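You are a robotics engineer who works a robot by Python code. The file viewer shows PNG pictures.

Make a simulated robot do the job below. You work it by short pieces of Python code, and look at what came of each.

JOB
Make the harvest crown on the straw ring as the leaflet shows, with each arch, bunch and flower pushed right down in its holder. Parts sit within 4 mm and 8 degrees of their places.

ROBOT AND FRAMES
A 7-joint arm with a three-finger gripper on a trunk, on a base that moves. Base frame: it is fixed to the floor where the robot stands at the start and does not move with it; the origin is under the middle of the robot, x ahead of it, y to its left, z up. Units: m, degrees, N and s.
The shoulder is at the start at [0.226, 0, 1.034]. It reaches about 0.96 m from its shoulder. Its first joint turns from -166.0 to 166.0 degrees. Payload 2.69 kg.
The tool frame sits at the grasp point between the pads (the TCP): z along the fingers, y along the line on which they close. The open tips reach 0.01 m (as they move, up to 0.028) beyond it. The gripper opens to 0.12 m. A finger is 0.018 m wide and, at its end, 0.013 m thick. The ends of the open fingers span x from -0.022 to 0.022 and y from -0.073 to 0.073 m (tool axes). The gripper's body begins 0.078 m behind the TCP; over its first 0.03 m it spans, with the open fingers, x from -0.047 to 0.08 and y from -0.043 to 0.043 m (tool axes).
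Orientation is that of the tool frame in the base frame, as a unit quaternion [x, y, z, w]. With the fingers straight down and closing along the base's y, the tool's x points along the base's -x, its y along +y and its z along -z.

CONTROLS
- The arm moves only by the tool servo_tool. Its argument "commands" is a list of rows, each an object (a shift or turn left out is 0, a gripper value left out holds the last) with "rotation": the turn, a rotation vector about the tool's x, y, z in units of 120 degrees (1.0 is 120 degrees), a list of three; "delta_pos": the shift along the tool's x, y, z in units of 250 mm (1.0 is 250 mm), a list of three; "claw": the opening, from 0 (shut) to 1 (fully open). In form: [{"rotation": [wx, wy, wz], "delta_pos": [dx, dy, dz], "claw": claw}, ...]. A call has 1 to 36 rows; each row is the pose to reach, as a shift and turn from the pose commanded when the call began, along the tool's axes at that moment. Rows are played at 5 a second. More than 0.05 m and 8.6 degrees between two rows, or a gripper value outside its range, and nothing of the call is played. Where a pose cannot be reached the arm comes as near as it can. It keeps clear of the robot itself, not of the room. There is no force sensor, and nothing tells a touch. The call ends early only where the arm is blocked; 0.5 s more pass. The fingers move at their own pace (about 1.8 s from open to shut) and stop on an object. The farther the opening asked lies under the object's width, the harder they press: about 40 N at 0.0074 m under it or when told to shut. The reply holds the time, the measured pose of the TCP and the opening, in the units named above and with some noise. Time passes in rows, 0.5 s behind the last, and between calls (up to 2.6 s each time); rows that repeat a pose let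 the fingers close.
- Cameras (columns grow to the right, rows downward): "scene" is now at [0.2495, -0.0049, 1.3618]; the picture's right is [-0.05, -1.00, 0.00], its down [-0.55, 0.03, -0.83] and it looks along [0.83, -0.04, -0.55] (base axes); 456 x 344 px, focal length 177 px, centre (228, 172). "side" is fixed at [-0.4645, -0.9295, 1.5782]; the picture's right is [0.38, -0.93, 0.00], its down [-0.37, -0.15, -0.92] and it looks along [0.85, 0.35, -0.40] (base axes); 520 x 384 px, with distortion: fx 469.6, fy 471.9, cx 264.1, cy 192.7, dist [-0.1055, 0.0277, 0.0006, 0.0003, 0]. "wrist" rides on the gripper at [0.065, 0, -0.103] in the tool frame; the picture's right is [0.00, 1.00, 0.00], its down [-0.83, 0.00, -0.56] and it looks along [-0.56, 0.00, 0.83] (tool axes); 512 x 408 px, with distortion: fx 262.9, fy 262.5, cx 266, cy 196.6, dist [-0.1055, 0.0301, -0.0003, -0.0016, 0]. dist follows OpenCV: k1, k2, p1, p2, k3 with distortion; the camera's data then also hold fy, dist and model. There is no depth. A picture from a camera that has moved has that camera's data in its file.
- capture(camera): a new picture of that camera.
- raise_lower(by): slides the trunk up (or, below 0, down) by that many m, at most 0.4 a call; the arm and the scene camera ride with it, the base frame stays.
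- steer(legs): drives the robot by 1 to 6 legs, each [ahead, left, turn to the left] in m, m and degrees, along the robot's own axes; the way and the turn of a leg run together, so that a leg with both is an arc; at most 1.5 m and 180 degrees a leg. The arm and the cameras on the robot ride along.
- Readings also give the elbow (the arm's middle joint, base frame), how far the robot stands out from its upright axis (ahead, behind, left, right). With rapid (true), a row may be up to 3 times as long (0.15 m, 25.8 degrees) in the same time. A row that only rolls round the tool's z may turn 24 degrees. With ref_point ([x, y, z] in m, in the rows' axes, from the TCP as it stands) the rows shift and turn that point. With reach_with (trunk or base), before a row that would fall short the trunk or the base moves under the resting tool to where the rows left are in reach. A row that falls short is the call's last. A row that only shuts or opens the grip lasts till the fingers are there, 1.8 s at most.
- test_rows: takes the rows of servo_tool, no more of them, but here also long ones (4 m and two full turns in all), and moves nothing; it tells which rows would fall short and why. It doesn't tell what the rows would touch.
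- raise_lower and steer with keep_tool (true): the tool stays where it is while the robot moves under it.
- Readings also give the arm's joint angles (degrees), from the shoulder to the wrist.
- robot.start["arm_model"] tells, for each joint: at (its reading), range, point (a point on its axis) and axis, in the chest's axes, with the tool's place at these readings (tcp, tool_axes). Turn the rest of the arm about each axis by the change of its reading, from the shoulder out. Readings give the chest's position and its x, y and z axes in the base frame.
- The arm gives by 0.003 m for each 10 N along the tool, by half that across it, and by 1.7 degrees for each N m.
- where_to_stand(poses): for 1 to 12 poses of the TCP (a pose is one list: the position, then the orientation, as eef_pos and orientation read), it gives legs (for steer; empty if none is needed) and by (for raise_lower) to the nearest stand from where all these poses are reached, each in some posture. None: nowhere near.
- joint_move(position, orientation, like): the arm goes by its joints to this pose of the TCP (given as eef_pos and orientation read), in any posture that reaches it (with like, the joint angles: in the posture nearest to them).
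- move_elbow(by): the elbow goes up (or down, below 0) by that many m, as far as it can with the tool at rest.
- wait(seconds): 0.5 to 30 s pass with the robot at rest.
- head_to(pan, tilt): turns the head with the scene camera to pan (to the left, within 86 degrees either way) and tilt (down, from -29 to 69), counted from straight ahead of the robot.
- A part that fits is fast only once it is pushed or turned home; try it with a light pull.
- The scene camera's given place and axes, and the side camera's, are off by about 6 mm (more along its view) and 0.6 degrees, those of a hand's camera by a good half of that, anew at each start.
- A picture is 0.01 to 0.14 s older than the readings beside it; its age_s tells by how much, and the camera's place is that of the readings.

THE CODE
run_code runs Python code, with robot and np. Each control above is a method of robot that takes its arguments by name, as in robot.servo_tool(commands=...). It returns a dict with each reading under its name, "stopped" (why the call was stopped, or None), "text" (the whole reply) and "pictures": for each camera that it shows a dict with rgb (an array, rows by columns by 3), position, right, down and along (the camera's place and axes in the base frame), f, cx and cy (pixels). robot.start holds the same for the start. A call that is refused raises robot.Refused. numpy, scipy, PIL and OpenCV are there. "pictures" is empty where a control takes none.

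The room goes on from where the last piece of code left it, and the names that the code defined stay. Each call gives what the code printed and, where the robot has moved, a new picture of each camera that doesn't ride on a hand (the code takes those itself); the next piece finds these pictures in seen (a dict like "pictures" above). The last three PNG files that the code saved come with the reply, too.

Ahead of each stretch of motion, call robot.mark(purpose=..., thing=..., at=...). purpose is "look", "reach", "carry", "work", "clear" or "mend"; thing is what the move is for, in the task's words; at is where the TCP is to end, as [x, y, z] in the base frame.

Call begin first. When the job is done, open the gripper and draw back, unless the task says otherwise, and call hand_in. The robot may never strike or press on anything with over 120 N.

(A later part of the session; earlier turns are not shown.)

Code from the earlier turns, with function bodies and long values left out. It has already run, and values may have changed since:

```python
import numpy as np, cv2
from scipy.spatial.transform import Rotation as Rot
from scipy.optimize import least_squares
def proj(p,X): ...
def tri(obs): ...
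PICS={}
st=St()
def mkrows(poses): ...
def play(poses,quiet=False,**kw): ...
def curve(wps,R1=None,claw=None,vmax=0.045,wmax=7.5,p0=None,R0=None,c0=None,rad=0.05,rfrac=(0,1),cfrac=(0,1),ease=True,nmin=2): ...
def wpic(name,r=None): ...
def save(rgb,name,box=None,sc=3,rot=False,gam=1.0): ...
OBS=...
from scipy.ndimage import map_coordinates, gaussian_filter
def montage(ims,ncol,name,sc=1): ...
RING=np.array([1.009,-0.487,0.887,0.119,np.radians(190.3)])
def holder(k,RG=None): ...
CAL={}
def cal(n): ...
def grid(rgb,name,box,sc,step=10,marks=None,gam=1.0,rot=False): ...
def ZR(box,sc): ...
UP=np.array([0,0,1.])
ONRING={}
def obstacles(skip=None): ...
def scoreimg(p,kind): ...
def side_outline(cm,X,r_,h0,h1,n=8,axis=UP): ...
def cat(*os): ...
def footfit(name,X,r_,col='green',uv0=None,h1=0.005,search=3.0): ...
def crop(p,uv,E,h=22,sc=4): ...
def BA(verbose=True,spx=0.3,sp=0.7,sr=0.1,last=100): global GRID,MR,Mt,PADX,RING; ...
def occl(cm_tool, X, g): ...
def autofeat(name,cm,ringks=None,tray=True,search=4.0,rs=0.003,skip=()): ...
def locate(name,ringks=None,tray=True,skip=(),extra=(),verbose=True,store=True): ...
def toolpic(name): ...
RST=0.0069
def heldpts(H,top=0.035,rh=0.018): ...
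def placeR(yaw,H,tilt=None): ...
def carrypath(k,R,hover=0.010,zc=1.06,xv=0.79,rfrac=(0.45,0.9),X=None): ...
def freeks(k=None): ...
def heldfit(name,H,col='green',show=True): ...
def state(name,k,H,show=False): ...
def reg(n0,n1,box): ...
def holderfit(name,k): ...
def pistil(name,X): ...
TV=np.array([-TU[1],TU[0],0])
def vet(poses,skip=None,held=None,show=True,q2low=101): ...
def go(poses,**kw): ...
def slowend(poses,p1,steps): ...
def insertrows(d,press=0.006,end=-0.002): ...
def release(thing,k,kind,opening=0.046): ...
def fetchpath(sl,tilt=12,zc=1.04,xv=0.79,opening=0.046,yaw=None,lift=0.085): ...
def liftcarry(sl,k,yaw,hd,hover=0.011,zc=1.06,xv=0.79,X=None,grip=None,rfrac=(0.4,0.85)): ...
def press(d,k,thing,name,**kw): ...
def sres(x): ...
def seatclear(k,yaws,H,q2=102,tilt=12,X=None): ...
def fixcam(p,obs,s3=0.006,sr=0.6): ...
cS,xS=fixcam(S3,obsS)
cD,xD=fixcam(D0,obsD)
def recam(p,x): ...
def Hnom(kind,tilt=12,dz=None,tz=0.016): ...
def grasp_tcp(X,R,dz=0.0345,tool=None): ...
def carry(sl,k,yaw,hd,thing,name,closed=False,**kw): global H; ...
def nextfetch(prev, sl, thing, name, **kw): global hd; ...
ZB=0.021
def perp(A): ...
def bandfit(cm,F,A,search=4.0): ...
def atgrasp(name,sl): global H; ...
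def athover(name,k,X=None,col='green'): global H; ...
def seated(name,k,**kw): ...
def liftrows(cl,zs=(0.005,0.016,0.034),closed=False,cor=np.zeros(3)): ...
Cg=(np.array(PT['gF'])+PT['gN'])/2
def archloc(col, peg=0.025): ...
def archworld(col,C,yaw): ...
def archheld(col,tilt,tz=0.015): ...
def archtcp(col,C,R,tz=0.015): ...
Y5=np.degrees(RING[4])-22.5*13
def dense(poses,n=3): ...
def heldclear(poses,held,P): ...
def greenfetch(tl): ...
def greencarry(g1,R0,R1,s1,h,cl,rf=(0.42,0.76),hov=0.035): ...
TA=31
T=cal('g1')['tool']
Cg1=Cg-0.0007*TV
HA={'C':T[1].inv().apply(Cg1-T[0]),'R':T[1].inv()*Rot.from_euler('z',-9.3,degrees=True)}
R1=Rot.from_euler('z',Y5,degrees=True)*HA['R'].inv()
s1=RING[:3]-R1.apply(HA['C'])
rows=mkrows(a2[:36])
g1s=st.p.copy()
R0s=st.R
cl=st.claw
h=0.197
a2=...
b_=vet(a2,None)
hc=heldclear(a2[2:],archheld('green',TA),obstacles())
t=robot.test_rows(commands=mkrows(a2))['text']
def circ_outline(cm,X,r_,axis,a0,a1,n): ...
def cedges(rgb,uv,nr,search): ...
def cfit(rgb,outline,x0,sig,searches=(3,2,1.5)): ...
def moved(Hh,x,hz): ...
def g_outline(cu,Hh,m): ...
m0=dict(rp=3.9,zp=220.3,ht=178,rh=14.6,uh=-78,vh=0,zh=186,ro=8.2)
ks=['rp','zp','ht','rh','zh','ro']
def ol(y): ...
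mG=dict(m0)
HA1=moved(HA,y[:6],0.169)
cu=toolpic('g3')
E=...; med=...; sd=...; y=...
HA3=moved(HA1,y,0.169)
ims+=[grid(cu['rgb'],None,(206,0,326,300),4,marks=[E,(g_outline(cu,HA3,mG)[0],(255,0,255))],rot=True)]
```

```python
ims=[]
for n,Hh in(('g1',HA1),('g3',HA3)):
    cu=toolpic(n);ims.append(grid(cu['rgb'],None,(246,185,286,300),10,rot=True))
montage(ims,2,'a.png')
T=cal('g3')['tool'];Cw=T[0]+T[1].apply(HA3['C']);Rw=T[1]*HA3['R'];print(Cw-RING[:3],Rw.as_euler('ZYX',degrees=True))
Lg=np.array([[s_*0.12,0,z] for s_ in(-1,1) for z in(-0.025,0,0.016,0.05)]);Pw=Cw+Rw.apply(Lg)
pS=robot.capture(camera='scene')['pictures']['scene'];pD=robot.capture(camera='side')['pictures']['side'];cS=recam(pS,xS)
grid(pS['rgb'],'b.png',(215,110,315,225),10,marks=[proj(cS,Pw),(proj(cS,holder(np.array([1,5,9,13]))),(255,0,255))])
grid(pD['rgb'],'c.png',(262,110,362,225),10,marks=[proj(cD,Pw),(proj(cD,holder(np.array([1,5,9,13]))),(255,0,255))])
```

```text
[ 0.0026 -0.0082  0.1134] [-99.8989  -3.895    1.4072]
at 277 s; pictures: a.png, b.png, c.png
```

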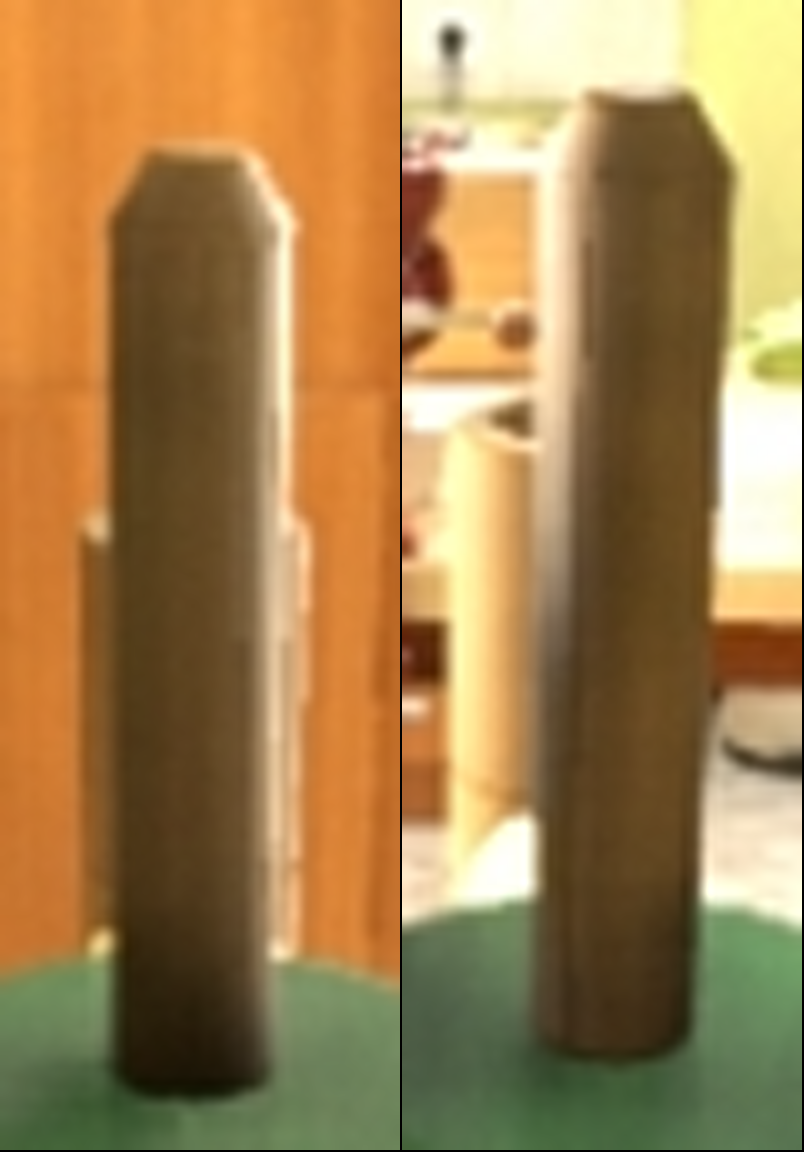

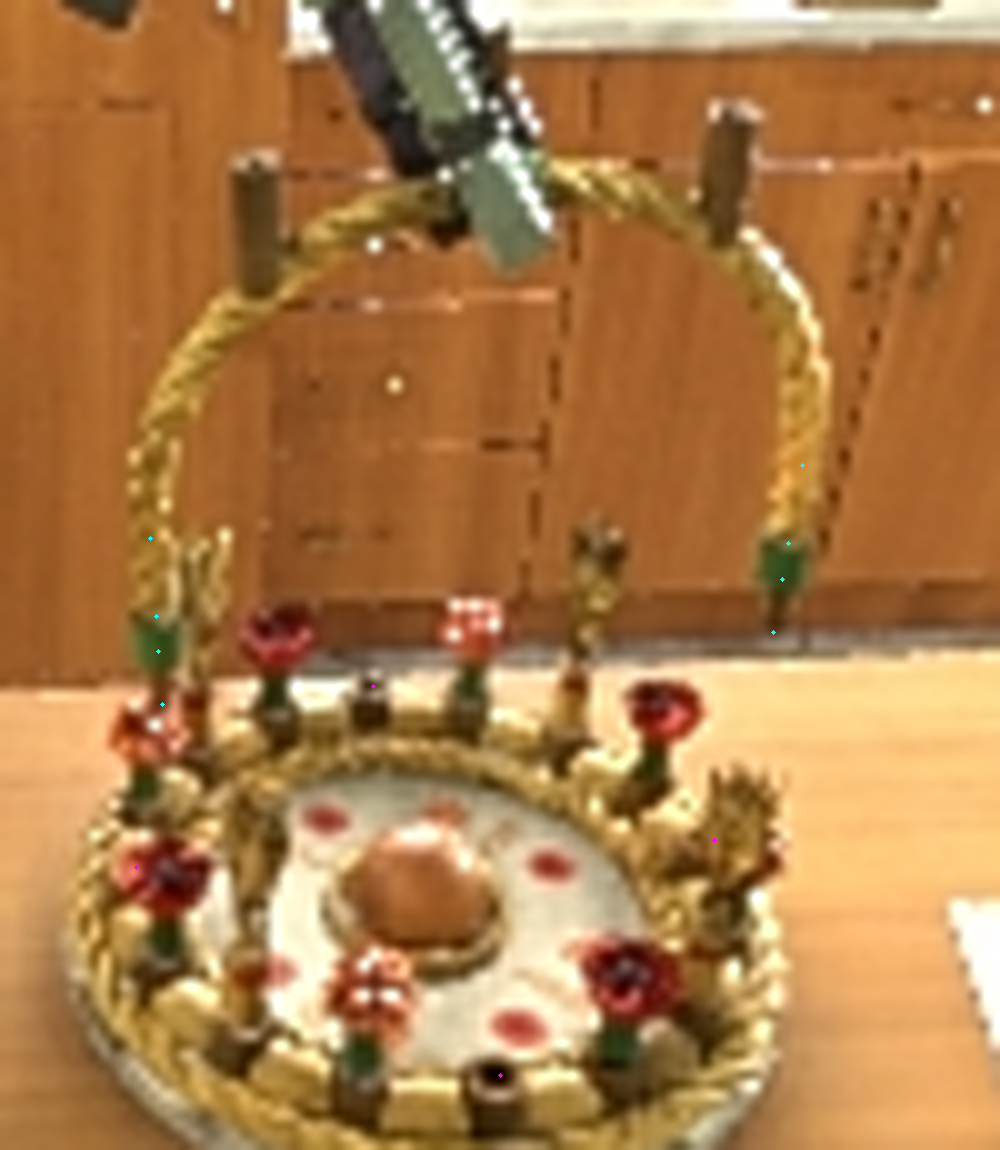

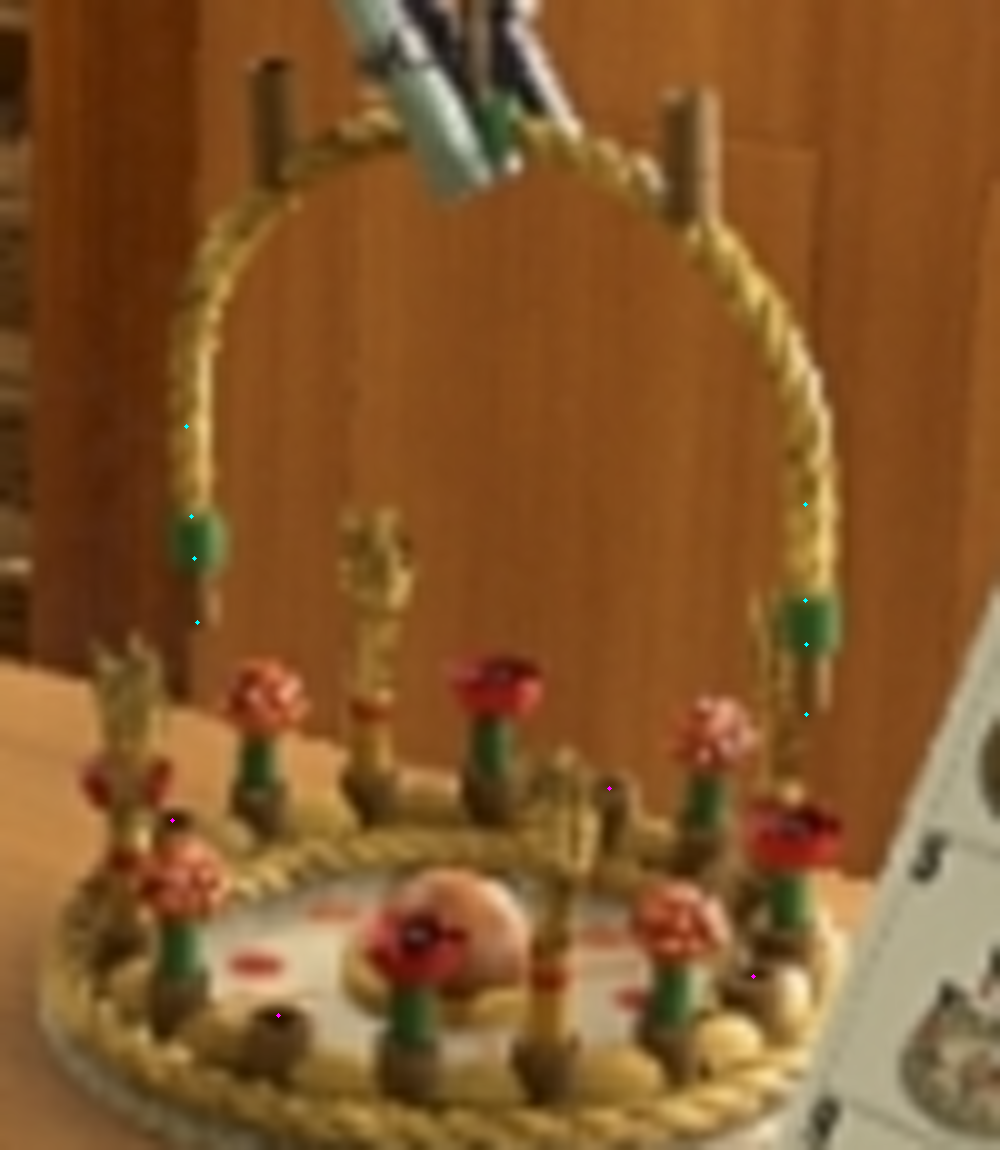

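```python
def g_outline(cu,Hh,m):
    W=lambda *a_:Hh['C']+Hh['R'].apply(np.array(a_)*1e-3);ax=Hh['R'].apply(UP)
    return cat(circ_outline(cu,W(0,0,m['zp']),0.0024,ax,140,220,4),
      circ_outline(cu,W(0,0,m['ht']),0.0038,ax,-80,80,9),circ_outline(cu,W(0,0,m['ht']),m['rh']*1e-3,ax,-70,70,15),circ_outline(cu,W(0,0,m['ht']),m['rh']*1e-3,ax,110,155,5),circ_outline(cu,W(0,0,m['ht']),m['rh']*1e-3,ax,205,250,5),
      circ_outline(cu,W(m['uh'],m['vh'],m['zh']),m['ro']*1e-3,ax,95,265,21),side_outline(cu,W(m['uh'],m['vh'],m['zh']),m['ro']*1e-3,-0.012,-0.001,6,axis=ax))
def linedist(cu,P0,P1,uv):
    a_,b_=proj(cu,[P0,P1]);d_=(b_-a_)/np.linalg.norm(b_-a_);e=np.array(uv)-a_;return e[...,0]*d_[1]-e[...,1]*d_[0]
def cfit(rgb,outline,x0,sig,searches=(3,2,1.5),extra=None):
    x=np.array(x0,float)
    for se in searches:
        uv,nr=outline(x);E,ok=cedges(rgb,uv,nr,se)
        o=least_squares(lambda y:np.r_[(((outline(y)[0]-E)*nr).sum(1))[ok]/0.5,(y-x0)/sig,extra(y) if extra else []],x,loss='soft_l1',x_scale=1.0);x=o.x
    cov=np.linalg.pinv(o.jac.T@o.jac);return x,E[ok],float(np.median(abs(o.fun[:ok.sum()]))*0.5),np.sqrt(np.diag(cov))
zz=ZR((246,185,286,300),10)
PIN={'g1':[zz(201.5,250),zz(193.5,1030)],'g3':[zz(233,200),zz(213,990)]}
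def pinres(cu,Hh,pts): return linedist(cu,Hh['C']+Hh['R'].apply([0,0,0.178]),Hh['C']+Hh['R'].apply([0,0,0.22]),pts)/0.12
ks=['zp','ht','rh','zh','ro'];cu=toolpic('g1')
y,E,med,sd=cfit(cu['rgb'],ol,np.zeros(11),np.array([0.7,0.7,0.7,0.4,0.15,0.15,1,1,.5,1,.5]),extra=lambda y:pinres(cu,moved(HA,y[:6],0.169),PIN['g1']));print(y.round(2),len(E),med)
mG=dict(m0);mG.update({k:m0[k]+v for k,v in zip(ks,y[6:])});HA1=moved(HA,y[:6],0.169)
cu=toolpic('g3')
y,E,med,sd=cfit(cu['rgb'],lambda y:g_outline(cu,moved(HA1,y,0.169),mG),np.array([-1,-0.8,2.9,0.6,-3.6,2]),np.array([3,3,3,3,3,3.]),searches=(4,2.5,1.5),extra=lambda y:pinres(cu,moved(HA1,y,0.169),PIN['g3']));print(y.round(2),sd.round(2),len(E),med)
HA3=moved(HA1,y,0.169);T=cal('g3')['tool'];Cw=T[0]+T[1].apply(HA3['C']);Rw=T[1]*HA3['R'];print(Cw-RING[:3],Rw.as_euler('ZYX',degrees=True))
# green sleeves in the fixed cameras
def blob(p,uv,col,h=4):
    a_=np.asarray(p['rgb']).astype(float);S=scoreimg(p,col);u0,v0=int(round(uv[0])),int(round(uv[1]));W=S[v0-h-1:v0+h+2,u0-h:u0+h+1]
    lo,hi=np.percentile(W,30),np.percentile(W,97);w=np.clip((W-lo)/(hi-lo)-0.25,0,0.6);vv,uu=np.mgrid[v0-h-1:v0+h+2,u0-h:u0+h+1];return np.array([(w*uu).sum(),(w*vv).sum()])/w.sum()
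cD['rgb']=pD['rgb']
for s_ in(-1,1):
    P=Cw+Rw.apply([s_*0.12,0,0.008]);o=[(c_,blob(c_,proj(c_,P),'green')) for c_ in(cS,cD)];print(s_,[(b_-proj(c_,P)).round(2) for c_,b_ in o],((tri(o)[0]-P)*1000).round(1))
for k in(0,6,8,10,12,14,2,4):
    P=holder(k)+[0,0,0.008];o=[(c_,blob(c_,proj(c_,P),'green',3)) for c_ in(cS,cD)];print('k',k,[(b_-proj(c_,P)).round(2) for c_,b_ in o])
```

```text
[ 0.04 -0.1   0.18 -0.01  0.02 -0.03  0.09  0.16  0.17  0.11  0.07] 71 0.13274885505189202
[-1.22 -0.6   3.04  0.73 -3.71  2.16] [0.15 0.11 0.08 0.14 0.1  0.07] 71 0.3107233095523423
[ 0.0009 -0.0082  0.1135] [-99.728   -3.9926   0.785 ]
-1 [array([0.12, 0.55]), array([0.79, 0.2 ])] [ 2.2 -1.5 -2.6]
1 [array([-0.47,  0.35]), array([0.69, 0.19])] [ 3.7 -1.2 -2.8]
k 0 [array([-0.08,  1.28]), array([0.09, 0.51])]
k 6 [array([0.6 , 1.06]), array([0.24, 0.47])]
k 8 [array([-0.24,  1.18]), array([0.4 , 0.55])]
k 10 [array([0.06, 0.77]), array([0.14, 0.39])]
k 12 [array([-0.66,  0.32]), array([0.23, 0.11])]
k 14 [array([1.91, 1.26]), array([0.69, 0.35])]
k 2 [array([-1.02,  1.23]), array([0.53, 0.2 ])]
k 4 [array([-0.31,  1.16]), array([-0.21, -1.63])]
at 277 s; pictures: none, as the robot has not moved
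```

```python
HA3=moved(HA3,np.array([0,0,0,0.2,0,0]),0.169)
R1=Rot.from_euler('z',Y5,degrees=True)*HA3['R'].inv();s1=RING[:3]-R1.apply(HA3['C'])-np.array([0.0006,0.0008,0])
a3=curve([s1+[0,0,0.085],s1+[0,0,0.042]],R1,rfrac=(0,0.45),vmax=0.03,rad=0.01)+[(s1+[0,0,0.032],R1,st.claw)]
held=archloc('green');held=np.c_[HA3['C']+HA3['R'].apply(held[:,:3]),held[:,3]]
b_=vet(a3+[(s1-[0,0,0.005],R1,st.claw)],None);hc=heldclear([(st.p,st.R,0)]+a3,held,obstacles());print(hc,len(a3))
def archlook(name,H0,m,Hcur,hz=0.169):
    p=wpic(name);cu=toolpic(name)
    y,E,med,sd=cfit(cu['rgb'],lambda y:g_outline(cu,moved(Hcur,y,hz),m),np.zeros(6),np.array([2,2,2,0.25,2,2.]),searches=(3,2,1.5));print('in hand change',y.round(2),len(E),round(med,2))
    return moved(Hcur,y,hz),E
if hc[0]>0.012 and min(v[0] for v in b_.values())>0.01:
    r=go(a3);HA4,E=archlook('g4',HA1,mG,HA3);save(PICS['g4']['rgb'],'a.png',None,2,rot=True)
```

```text
rows 5 {'arm': (0.011, 'fore', 4), 'grip': (0.091, 'dtip', 4), 'low': (0.041, 'fore', 2)} q end [ -28.   96.   60.   69. -107. -101.   42.] q4 55..69 q6min -108 q7 42..43
(np.float64(0.019), 4.0) 4
t 277.8 stop None eef [1.018, -0.4813, 1.0943] err mm [ 2.4  1.5 -0.9] rot [-0.48 -0.11  0.28] gap 0.029 
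   q [-26.5, 98.9, 57.9, 64.6, -106.8, -103.9, 42.0] elbow [0.8304, -0.1563, 1.1118] chest [0.3848, -0.1826, 1.0378]
in hand change [ 0.14  0.24 -0.11 -0.36  0.08  0.19] 70 0.29
at 278 s; pictures: scene, side, a.png
```

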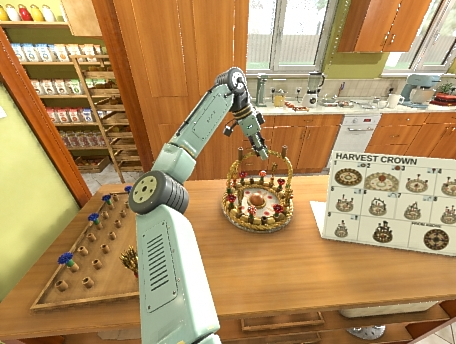

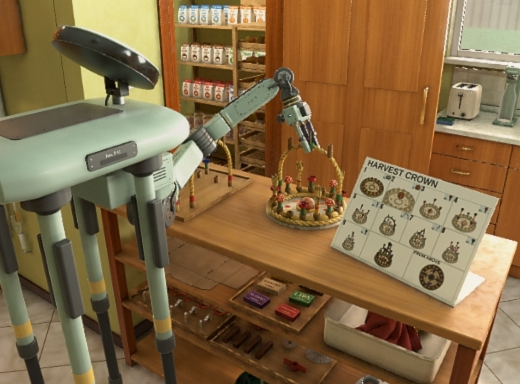

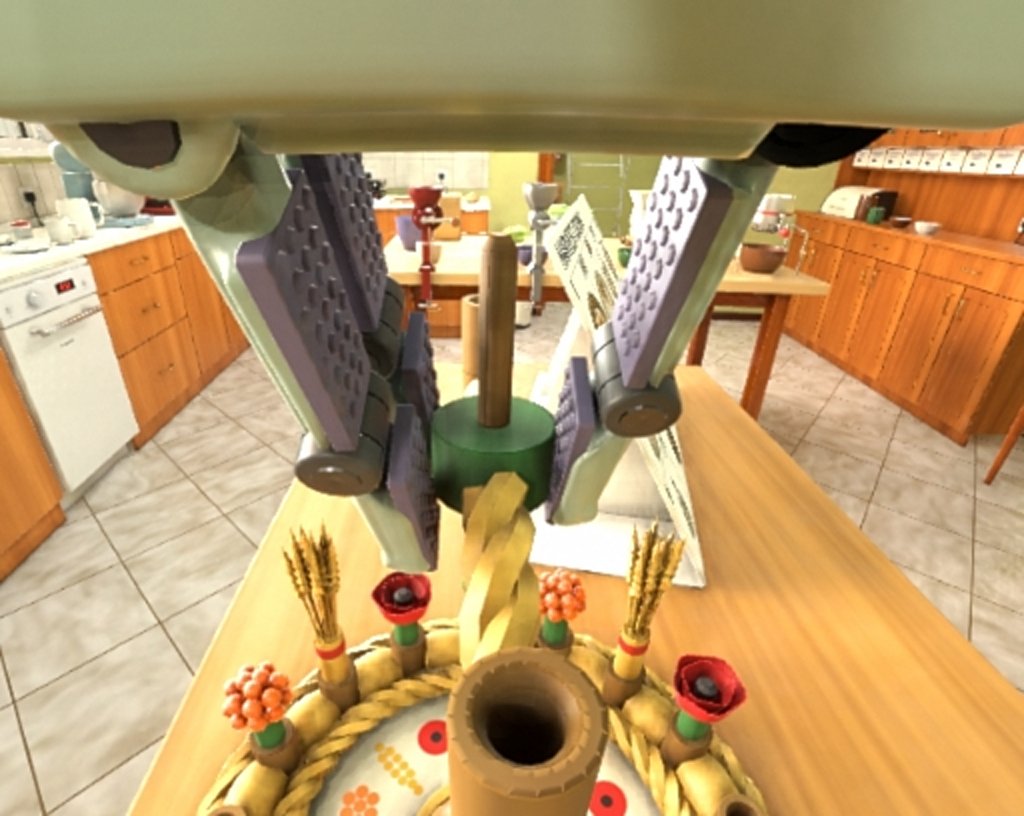

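```python
def ringextra(name,ks,cm=None,search=4.0):
    cm=cm or cal(name);CAL[name]=cm;F=[]
    for k in ks:
        X=holder(k);uv=proj(cm,X)
        if not(10<uv[0]<502 and 10<uv[1]<322): continue
        if ONRING[k]=='wheat':
            B,E,med=bandfit(cm,X,UP,search);P=X+[0,0,ZB+0.0005]
        else: B,E,med=footfit(name,X,RST,h1=0.004,search=search);P=X+[0,0,0.0003]
        if len(E)>=20 and med<0.4: F.append((('r',k),P,proj(cm,B),0.5))
    return F
cm=locate('g4',[],tray=False,extra=ringextra('g4',[10,11,12,14,15,0]));T=cm['tool']
def pegs(T,Hh,ks,peg=0.024):
    Cw=T[0]+T[1].apply(Hh['C']);Rw=T[1]*Hh['R'];tips=Cw+Rw.apply([[-0.12,0,-peg],[0.12,0,-peg]]);D=tips-holder(np.array(ks))
    print('arch ypr',Rw.as_euler('ZYX',degrees=True).round(2),'tips-holders mm',(D*1000).round(1).tolist());return Cw,Rw,D
Cw,Rw,D=pegs(T,HA3,(5,13));pegs(T,HA4,(5,13))
Lg=np.array([[s_*0.12,0,z] for s_ in(-1,1) for z in(-0.024,0,0.016,0.05)]);Pw=Cw+Rw.apply(Lg)
cS=recam(seen['scene'],xS);cD['rgb']=seen['side']['rgb']
for s_ in(-1,1):
    P=Cw+Rw.apply([s_*0.12,0,0.008]);o=[(c_,blob(c_,proj(c_,P),'green',3)) for c_ in(cS,cD)];print(s_,[(b_-proj(c_,P)).round(2) for c_,b_ in o])
grid(cS['rgb'],'b.png',(215,160,305,225),12,marks=[proj(cS,Pw),(proj(cS,holder(np.array([1,5,9,13]))),(255,0,255))])
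grid(cD['rgb'],'c.png',(262,160,352,225),12,marks=[proj(cD,Pw),(proj(cD,holder(np.array([1,5,9,13]))),(255,0,255))])
vet([(st.p-[0,0,z],st.R,st.claw) for z in(0.01,0.02,0.03,0.037)])
```

```text
g4 feats [(('r', 10), 0.5), (('r', 11), 0.4), (('r', 12), 0.2), (('r', 14), 0.4), (('r', 15), 1.0), (('r', 0), 0.7)] 
   true-cmd mm [ 1.8  0.6 -0.1] deg [-0.46 -0.1   0.18] true-read [0.3 0.  0.4]
arch ypr [-101.81   -0.43    0.19] tips-holders mm [[1.2, -1.7, 7.1], [1.9, -2.0, 8.9]]
arch ypr [-101.62   -0.35   -0.17] tips-holders mm [[-0.1, -1.3, 7.2], [1.4, -1.7, 8.6]]
-1 [array([0.43, 1.26]), array([0.74, 0.54])]
1 [array([ 0.05, -0.51]), array([0.84, 1.14])]
rows 4 {'arm': (0.01, 'fore', 3), 'grip': (0.091, 'dtip', 3)} q end [ -28.   95.   59.   69. -105. -102.   41.] q4 66..69 q6min -104 q7 41..42
at 278 s; pictures: b.png, c.png
```

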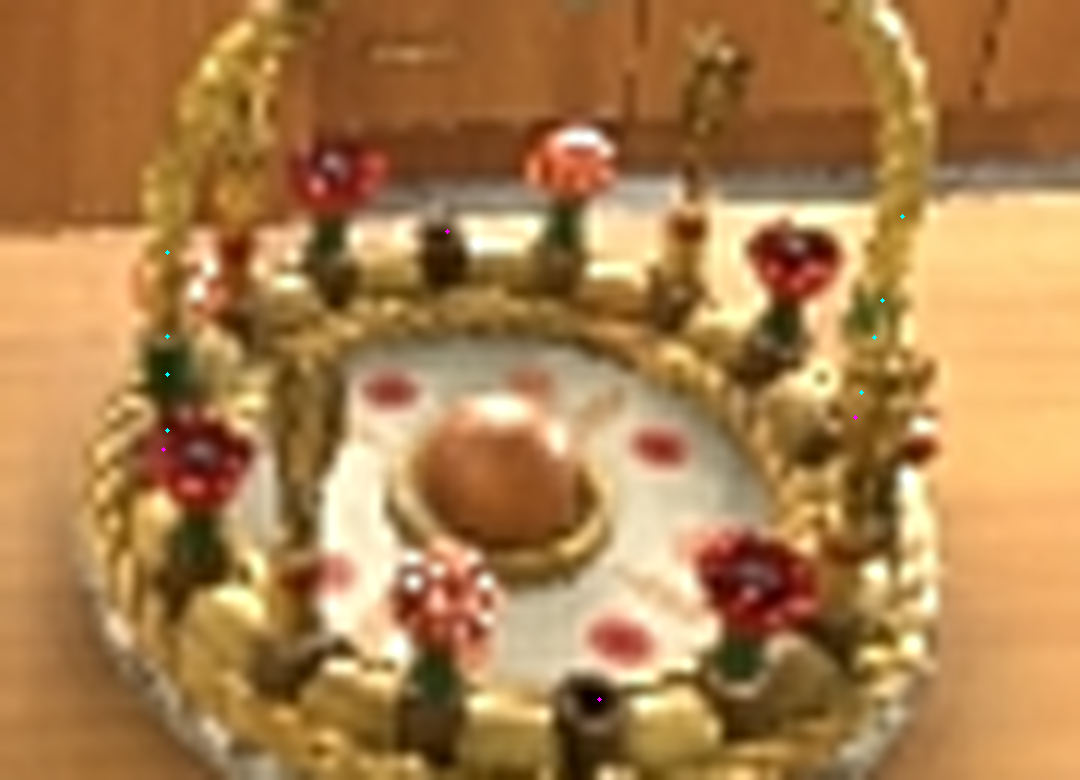

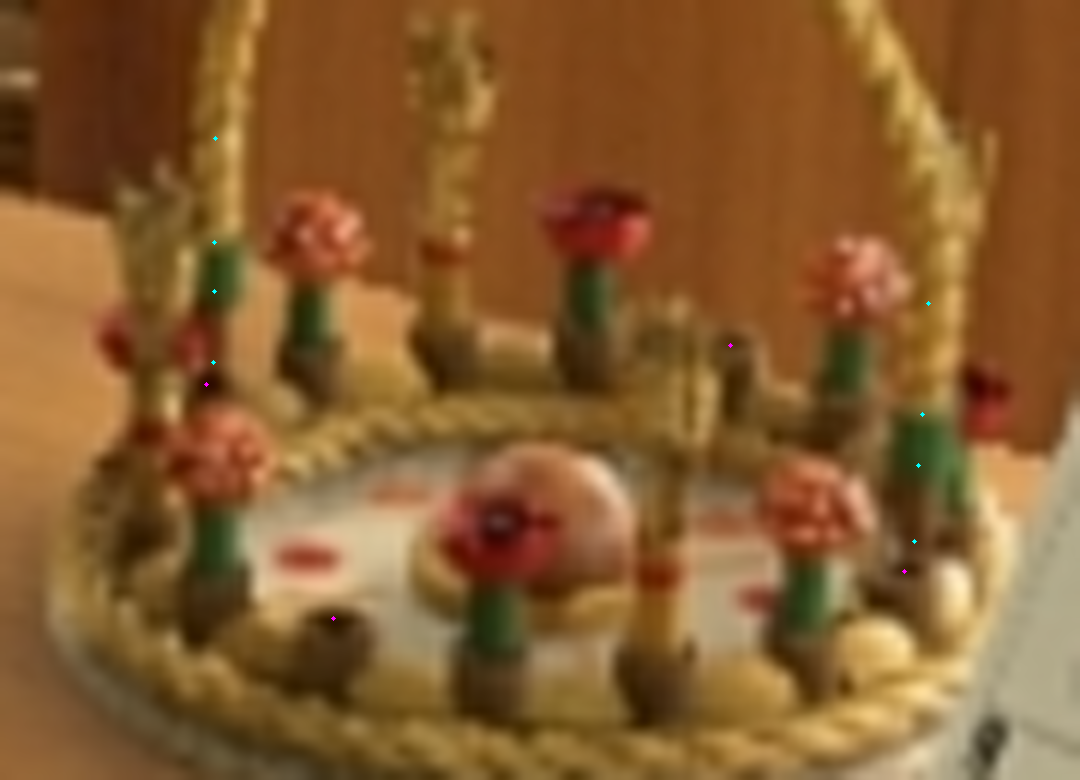

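```python
base=st.p+[-0.0014,0.0022,0];seatA=base-[0,0,0.032]
robot.mark(purpose='work',thing='green arch: push into its holders',at=[float(x) for x in seatA])
r=play([(base-[0,0,z],st.R,st.claw) for z in(0.002,0.005,0.009,0.014)])
HA5,E=archlook('g5',HA1,mG,HA4);cm=locate('g5',[],tray=False,extra=ringextra('g5',[10,11,12,14,15,0]));T=cm['tool'];pegs(T,HA5,(5,13))
save(PICS['g5']['rgb'],'a.png',None,1.5,rot=True)
```

```text
t 279.1 stop None eef [1.0158, -0.4798, 1.0804] err mm [ 1.6  0.8 -0.8] rot [-0.49 -0.09  0.35] gap 0.029 
   q [-27.9, 98.5, 59.5, 66.5, -107.8, -102.5, 41.9] elbow [0.8335, -0.1483, 1.1063] chest [0.3848, -0.1834, 1.0348]
in hand change [ 0.22 -0.03 -0.09 -0.09 -0.15  0.04] 71 0.32
g5 feats [(('r', 10), 0.4), (('r', 11), 0.4), (('r', 12), 0.6), (('r', 14), 0.2), (('r', 15), 0.5), (('r', 0), 1.2)] 
   true-cmd mm [1.8 0.9 0.3] deg [-0.45 -0.07  0.21] true-read [0.  0.  0.6]
arch ypr [-101.55   -0.5    -0.28] tips-holders mm [[-2.2, 0.6, -6.8], [-0.4, 0.1, -4.7]]
at 279 s; pictures: scene, side, a.png
```

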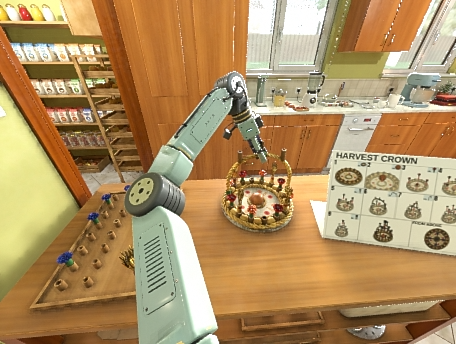

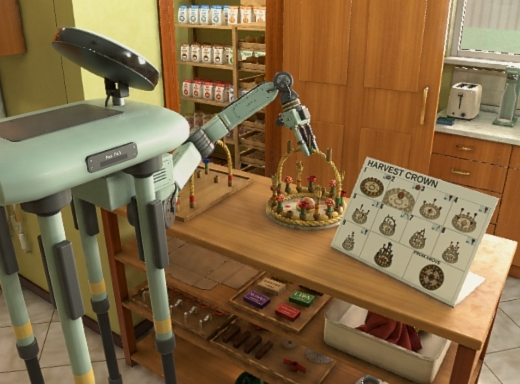

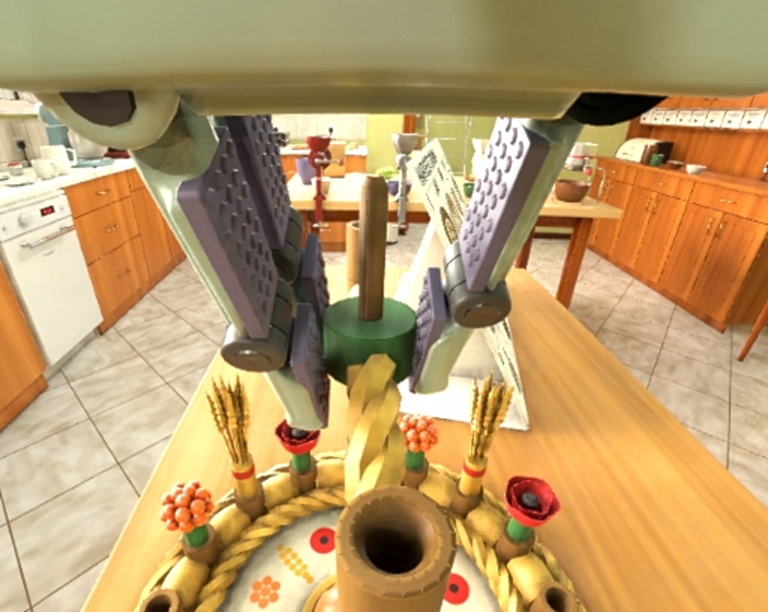

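```python
seatA=st.p-[0,0,0.0183]
r=play([(seatA+[0,0,z],st.R,st.claw) for z in(0.011,0.004,-0.002,-0.007,-0.007)])
HA6,E=archlook('g6',HA1,mG,HA5);cm=locate('g6',[],tray=False,extra=ringextra('g6',[10,11,12,14,15,0]));T=cm['tool'];Cw,Rw,D=pegs(T,HA6,(5,13),peg=0)
cD['rgb']=seen['side']['rgb'] if False else robot.capture(camera='side')['pictures']['side']['rgb']
grid(cD['rgb'],'a.png',(262,160,352,225),12,marks=[(proj(cD,holder(np.array([1,5,9,13]))),(255,0,255)),proj(cD,holder(np.array([5,13]))+[0,0,0.016])])
```

```text
t 280.2 stop None eef [1.0138, -0.4787, 1.0637] err mm [-0.4  1.9  7.8] rot [-0.62 -0.43 -0.06] gap 0.029 
   q [-28.9, 96.1, 59.6, 69.5, -106.5, -101.1, 41.6] elbow [0.8354, -0.1401, 1.0905] chest [0.3844, -0.1829, 1.035]
in hand change [ 0.06 -0.06  0.09  0.06  0.72 -0.04] 70 0.24
g6 feats [(('r', 10), 0.4), (('r', 11), 0.3), (('r', 12), 0.2), (('r', 14), 0.2), (('r', 15), 0.9), (('r', 0), 0.7)] 
   true-cmd mm [0.3 0.5 8.5] deg [-0.66 -0.45 -0.08] true-read [ 0.5 -0.4  0.5]
arch ypr [-101.88    0.1     0.19] tips-holders mm [[-1.1, 1.6, 1.3], [-0.7, 1.4, 0.9]]
at 280 s; pictures: scene, side, a.png
```

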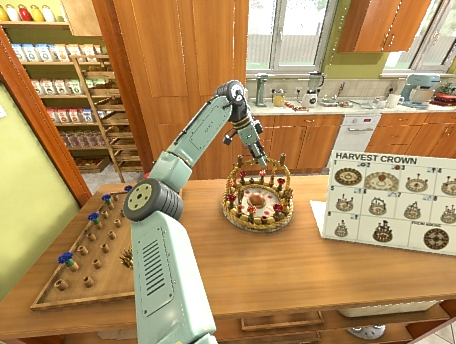

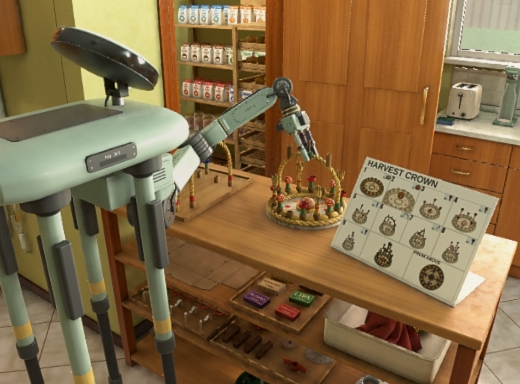

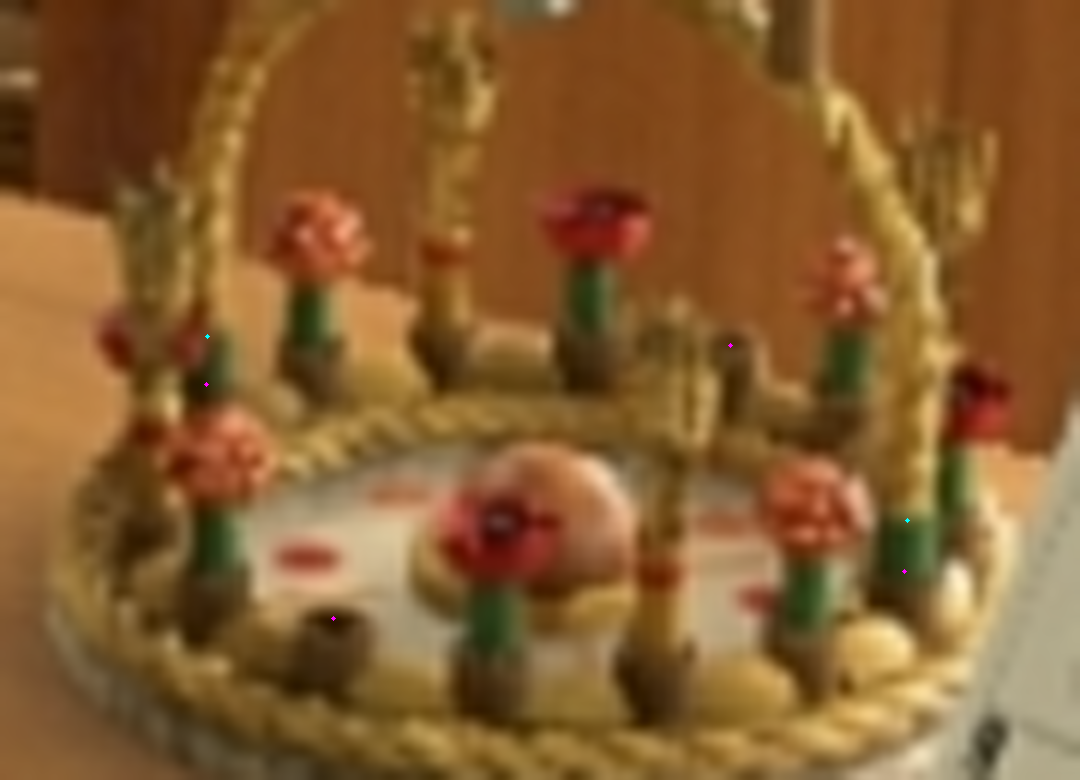

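```python
pz=st.p+[0,0.0003,0.0083]
robot.mark(purpose='work',thing='green arch: light pull to check the fit',at=[float(x) for x in pz+[0,0,0.002]])
r=play([(pz+[0,0,z],st.R,st.claw) for z in(-0.003,0.0,0.002)])
HA7,E=archlook('g7',HA1,mG,HA6);cm=locate('g7',[],tray=False,extra=ringextra('g7',[10,11,12,14,15,0]));T=cm['tool'];Cw,Rw,D=pegs(T,HA7,(5,13),peg=0)
for bx in[(335,55,395,100),(130,30,190,100),(285,70,350,135),(230,20,270,90)]: print(reg('g6','g7',bx))
```

```text
t 281.3 stop None eef [1.0156, -0.4801, 1.0656] err mm [ 1.4  0.2 -0.6] rot [-0.57 -0.04  0.18] gap 0.029 
   q [-28.5, 96.4, 59.3, 68.7, -106.6, -101.7, 41.5] elbow [0.8335, -0.1415, 1.0941] chest [0.3852, -0.1831, 1.0343]
in hand change [-0.16 -0.06  0.08  0.03 -0.06 -0.13] 71 0.26
g7 feats [(('r', 10), 0.3), (('r', 11), 0.3), (('r', 12), 0.2), (('r', 14), 0.0), (('r', 15), 1.0), (('r', 0), 0.7)] 
   true-cmd mm [1.8 0.2 0.3] deg [-0.53 -0.07  0.1 ] true-read [ 1.2  0.5 -0.1]
arch ypr [-101.83    0.1    -0.18] tips-holders mm [[-1.0, 2.0, 3.6], [-0.4, 1.8, 3.2]]
[-0.88 -0.21]
[ 0.28 -1.87]
[-0.54 -0.43]
[ 0.46 -0.94]
at 281 s; pictures: scene, side
```

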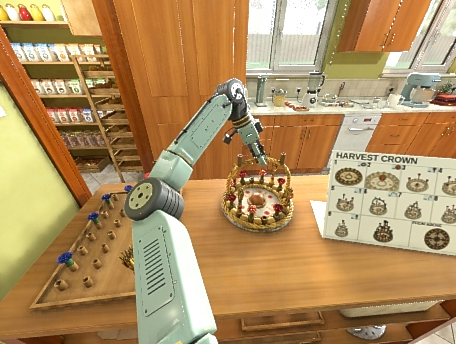

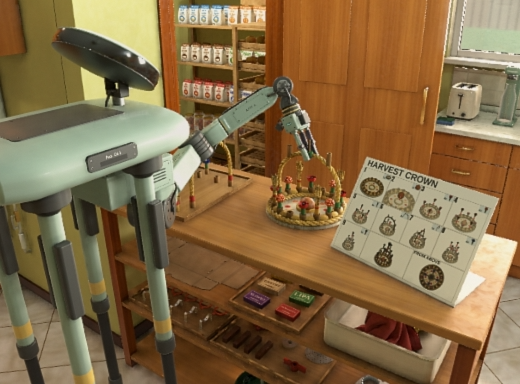

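```python
pz=np.r_[base[:2]+[0,-0.0004],pz[2]]
robot.mark(purpose='work',thing='green arch: lift clear and press home again',at=[float(x) for x in pz])
r=play([(pz+[0,0,z],st.R,st.claw) for z in(0.012,0.027,0.027,0.021,0.012,0.003,-0.003)]+[(pz+[0.0005,0,-0.009],st.R,st.claw)]+[(pz+[0.001,0,-0.0155],st.R,st.claw)]*2)
HA8,E=archlook('g8',HA1,mG,HA7);cm=locate('g8',[],tray=False,extra=ringextra('g8',[10,11,12,14,15,0]));T=cm['tool'];Cw,Rw,D=pegs(T,HA8,(5,13),peg=0)
save(PICS['g8']['rgb'],'a.png',None,1.5,rot=True)
```

```text
t 283.7 stop None eef [1.0138, -0.4808, 1.0617] err mm [-1.4  0.2 13. ] rot [-1.02 -0.14 -0.12] gap 0.029 
   q [-28.7, 95.3, 59.1, 69.6, -106.0, -101.3, 41.8] elbow [0.8343, -0.1413, 1.0861] chest [0.3843, -0.1817, 1.0359]
in hand change [ 0.38  0.16  1.27 -0.   -1.23  0.34] 62 0.36
g8 feats [(('r', 10), 0.4), (('r', 11), 0.2), (('r', 12), 0.3), (('r', 14), 0.2), (('r', 15), 0.6), (('r', 0), 1.2)] 
   true-cmd mm [-0.9  0.4 13.8] deg [-0.99 -0.23 -0.21] true-read [ 0.7  0.5 -0.1]
arch ypr [-101.8    -1.56    0.06] tips-holders mm [[-2.9, -3.8, -2.6], [-2.2, -4.0, 3.9]]
at 284 s; pictures: scene, side, a.png
```

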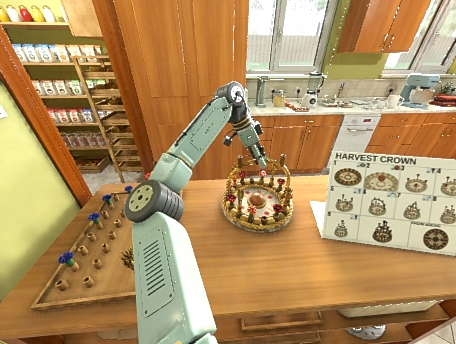

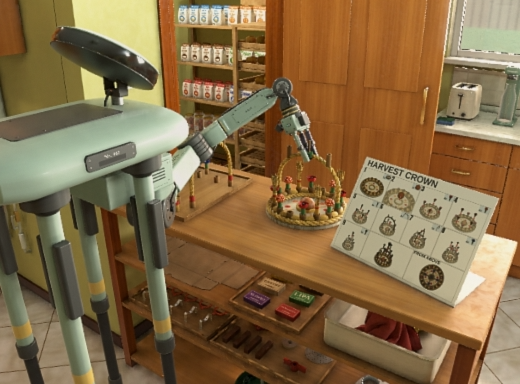

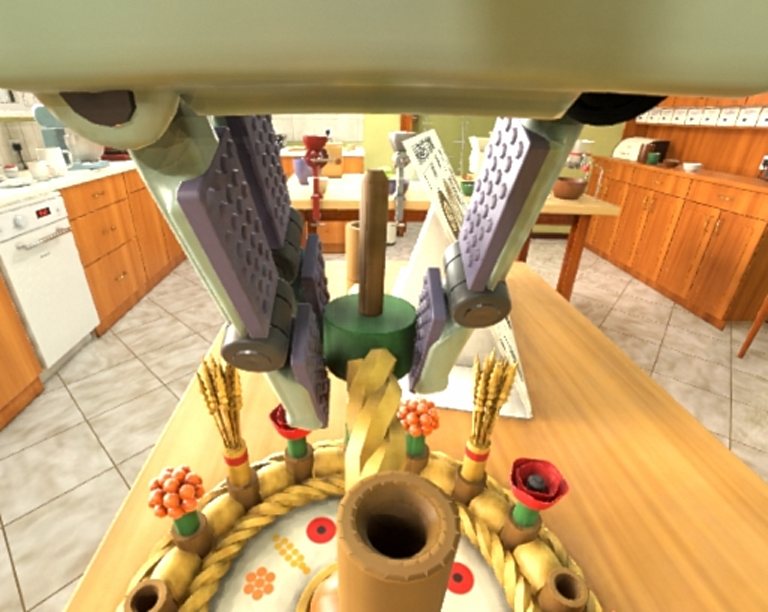

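```python
HA8,E=archlook('g8',HA1,mG,moved(HA7,np.array([0,0,2.2,0,0.6,0]),0.169));pegs(cal('g8')['tool'],HA8,(5,13),peg=0)
pz=np.r_[pz[:2],st.p[2]+0.0136]
robot.mark(purpose='work',thing='green arch: light pull to check the fit',at=[float(x) for x in pz+[0,0,0.0015]])
r=play([(pz+[0,0,z],st.R,st.claw) for z in(-0.007,-0.002)])
HA9,E=archlook('g9',HA1,mG,HA8);cm=locate('g9',[],tray=False,extra=ringextra('g9',[10,11,12,14,15,0]));T=cm['tool'];Cw,Rw,D=pegs(T,HA9,(5,13),peg=0)
r=play([(pz+[0,0,z],st.R,st.claw) for z in(0.0,0.0013)])
HA10,E=archlook('g10',HA1,mG,HA9);cm=locate('g10',[],tray=False,extra=ringextra('g10',[10,11,12,14,15,0]));T=cm['tool'];Cw,Rw,D=pegs(T,HA10,(5,13),peg=0)
for bx in[(335,65,395,110),(130,40,190,110),(295,80,350,145),(235,30,270,90),(255,215,275,255)]: print(reg('g9','g10',bx))
```

```text
in hand change [ 0.1  -0.08 -0.82  0.21 -0.12  0.14] 71 0.34
arch ypr [-102.      0.15    0.28] tips-holders mm [[-1.0, 1.2, 1.0], [-1.1, 1.1, 0.4]]
t 284.7 stop None eef [1.0148, -0.4809, 1.0635] err mm [0.6 0.1 3.2] rot [-0.58  0.06 -0.11] gap 0.0288 
   q [-28.8, 96.1, 59.8, 69.3, -106.8, -101.3, 41.7] elbow [0.8329, -0.1412, 1.0903] chest [0.3844, -0.1833, 1.037]
in hand change [-0.05  0.02  0.09  0.05 -0.33 -0.04] 71 0.34
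g9 feats [(('r', 10), 0.3), (('r', 11), 0.2), (('r', 12), 0.4), (('r', 14), 0.2), (('r', 15), 0.9), (('r', 0), 0.9)] 
   true-cmd mm [0.8 0.8 2.8] deg [-0.56 -0.04 -0.17] true-read [ 0.4  1.5 -0.7]
arch ypr [-102.      0.2     0.05] tips-holders mm [[-1.0, 2.0, 1.9], [-1.0, 1.9, 1.0]]
t 285.5 stop None eef [1.0167, -0.48, 1.0634] err mm [ 2.5  1.  -0.2] rot [-0.2   0.21  0.02] gap 0.0288 
   q [-28.4, 96.4, 59.9, 68.4, -106.9, -101.7, 41.8] elbow [0.8326, -0.1448, 1.091] chest [0.3847, -0.1834, 1.037]
in hand change [ 0.03 -0.01  0.01  0.04 -0.32 -0.07] 71 0.32
g10 feats [(('r', 10), 0.5), (('r', 11), 0.3), (('r', 12), 0.5), (('r', 14), 0.1), (('r', 15), 0.7), (('r', 0), 1.1)] 
   true-cmd mm [ 2.1  0.5 -0.1] deg [-0.24  0.29 -0.06] true-read [ 0.3  0.4 -0. ]
arch ypr [-101.96    0.12   -0.3 ] tips-holders mm [[-0.8, 1.8, 2.1], [-0.8, 1.6, 1.5]]
[-0.64  0.99]
[ 0.28 -0.21]
[-0.28  0.65]
[ 0.17 -1.53]
[0.26 0.22]
at 285 s; pictures: scene, side
```

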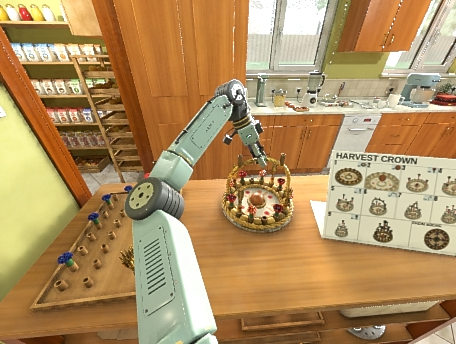

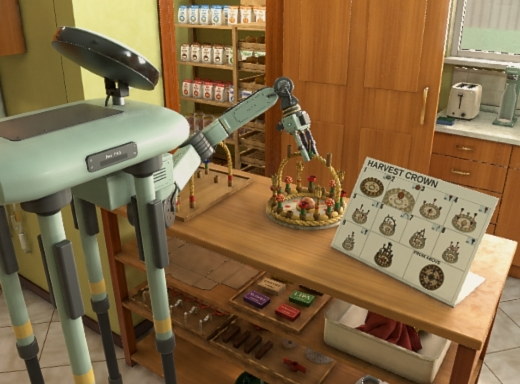

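```python
r=play([(pz+[0,0,0.0029],st.R,st.claw)])
HA11,E=archlook('g11',HA1,mG,HA10);cm=locate('g11',[],tray=False,extra=ringextra('g11',[10,11,12,14,15,0]));T=cm['tool'];Cw,Rw,D=pegs(T,HA11,(5,13),peg=0)
for bx in[(335,65,395,110),(130,40,190,110),(295,80,350,145),(235,30,270,90),(255,215,275,255)]: print(reg('g10','g11',bx))
```

```text
t 286.0 stop None eef [1.0152, -0.4819, 1.0647] err mm [ 1.  -0.9 -0.5] rot [-0.06  0.22  0.08] gap 0.0288 
   q [-28.3, 96.6, 59.9, 68.3, -106.8, -101.8, 41.7] elbow [0.8344, -0.146, 1.0968] chest [0.3847, -0.1834, 1.0371]
in hand change [ 0.07  0.09 -0.02  0.06 -0.09  0.07] 71 0.31
g11 feats [(('r', 10), 0.3), (('r', 11), 0.3), (('r', 12), 0.4), (('r', 14), 0.2), (('r', 15), 0.8), (('r', 0), 1.0)] 
   true-cmd mm [ 1.9 -0.  -0.4] deg [-0.07  0.22 -0.03] true-read [ 1.   0.5 -0.1]
arch ypr [-101.86    0.22   -0.2 ] tips-holders mm [[-0.8, 1.4, 3.5], [-0.3, 1.2, 2.6]]
[-0.35 -0.63]
[ 0.11 -0.8 ]
[-0.24 -0.54]
[-0.01 -0.05]
[ 0.31 -0.07]
at 286 s; pictures: scene, side
```

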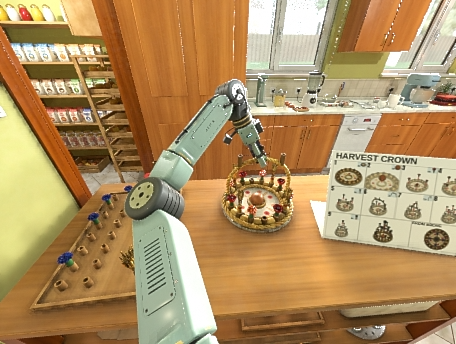

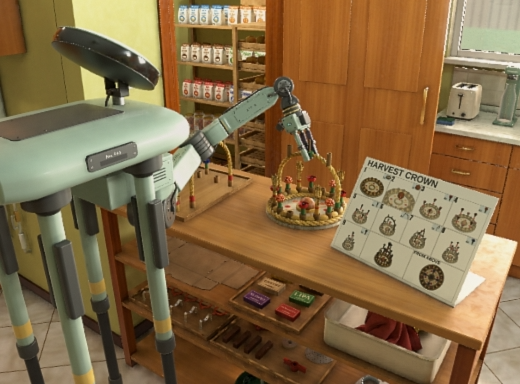

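```python
pz=np.r_[pz[:2]-[0.0004,0],pz[2]+0.001]
robot.mark(purpose='work',thing='green arch: lift clear and press home again',at=[float(x) for x in pz])
r=play([(pz+[0,0,z],st.R,st.claw) for z in(0.012,0.026,0.026,0.02,0.011,0.003,-0.003,-0.008,-0.008,-0.003)])
HA12,E=archlook('g12',HA1,mG,HA9);cm=locate('g12',[],tray=False,extra=ringextra('g12',[10,11,12,14,15,0]));T=cm['tool'];Cw,Rw,D=pegs(T,HA12,(5,13),peg=0)
print('hub',((Cw+Rw.apply([0,0,0.169])-RING[:3])*1000).round(1))
cD['rgb']=robot.capture(camera='side')['pictures']['side']['rgb']
grid(cD['rgb'],'a.png',(262,160,352,225),12,marks=[(proj(cD,holder(np.array([1,5,9,13]))),(255,0,255)),proj(cD,holder(np.array([5,13]))+[0,0,0.016])])
```

```text
t 288.3 stop None eef [1.0136, -0.4812, 1.0615] err mm [-0.2 -0.2  1.2] rot [-0.16 -0.07 -0.08] gap 0.0288 
   q [-28.7, 96.3, 59.8, 69.2, -106.6, -101.5, 41.5] elbow [0.8342, -0.1404, 1.0937] chest [0.3845, -0.1834, 1.0365]
in hand change [ 0.15  0.01 -0.07  0.2  -0.41 -0.05] 71 0.32
g12 feats [(('r', 10), 0.4), (('r', 11), 0.3), (('r', 12), 0.4), (('r', 14), 0.3), (('r', 15), 0.7), (('r', 0), 1.0)] 
   true-cmd mm [0.8 0.1 2.2] deg [-0.2  -0.11 -0.11] true-read [ 0.4 -0.   0.3]
arch ypr [-101.98    0.15    0.25] tips-holders mm [[-0.8, 1.0, 1.0], [-0.8, 0.9, 0.4]]
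hub [ -1.6   0.6 169.7]
at 288 s; pictures: scene, side, a.png
```

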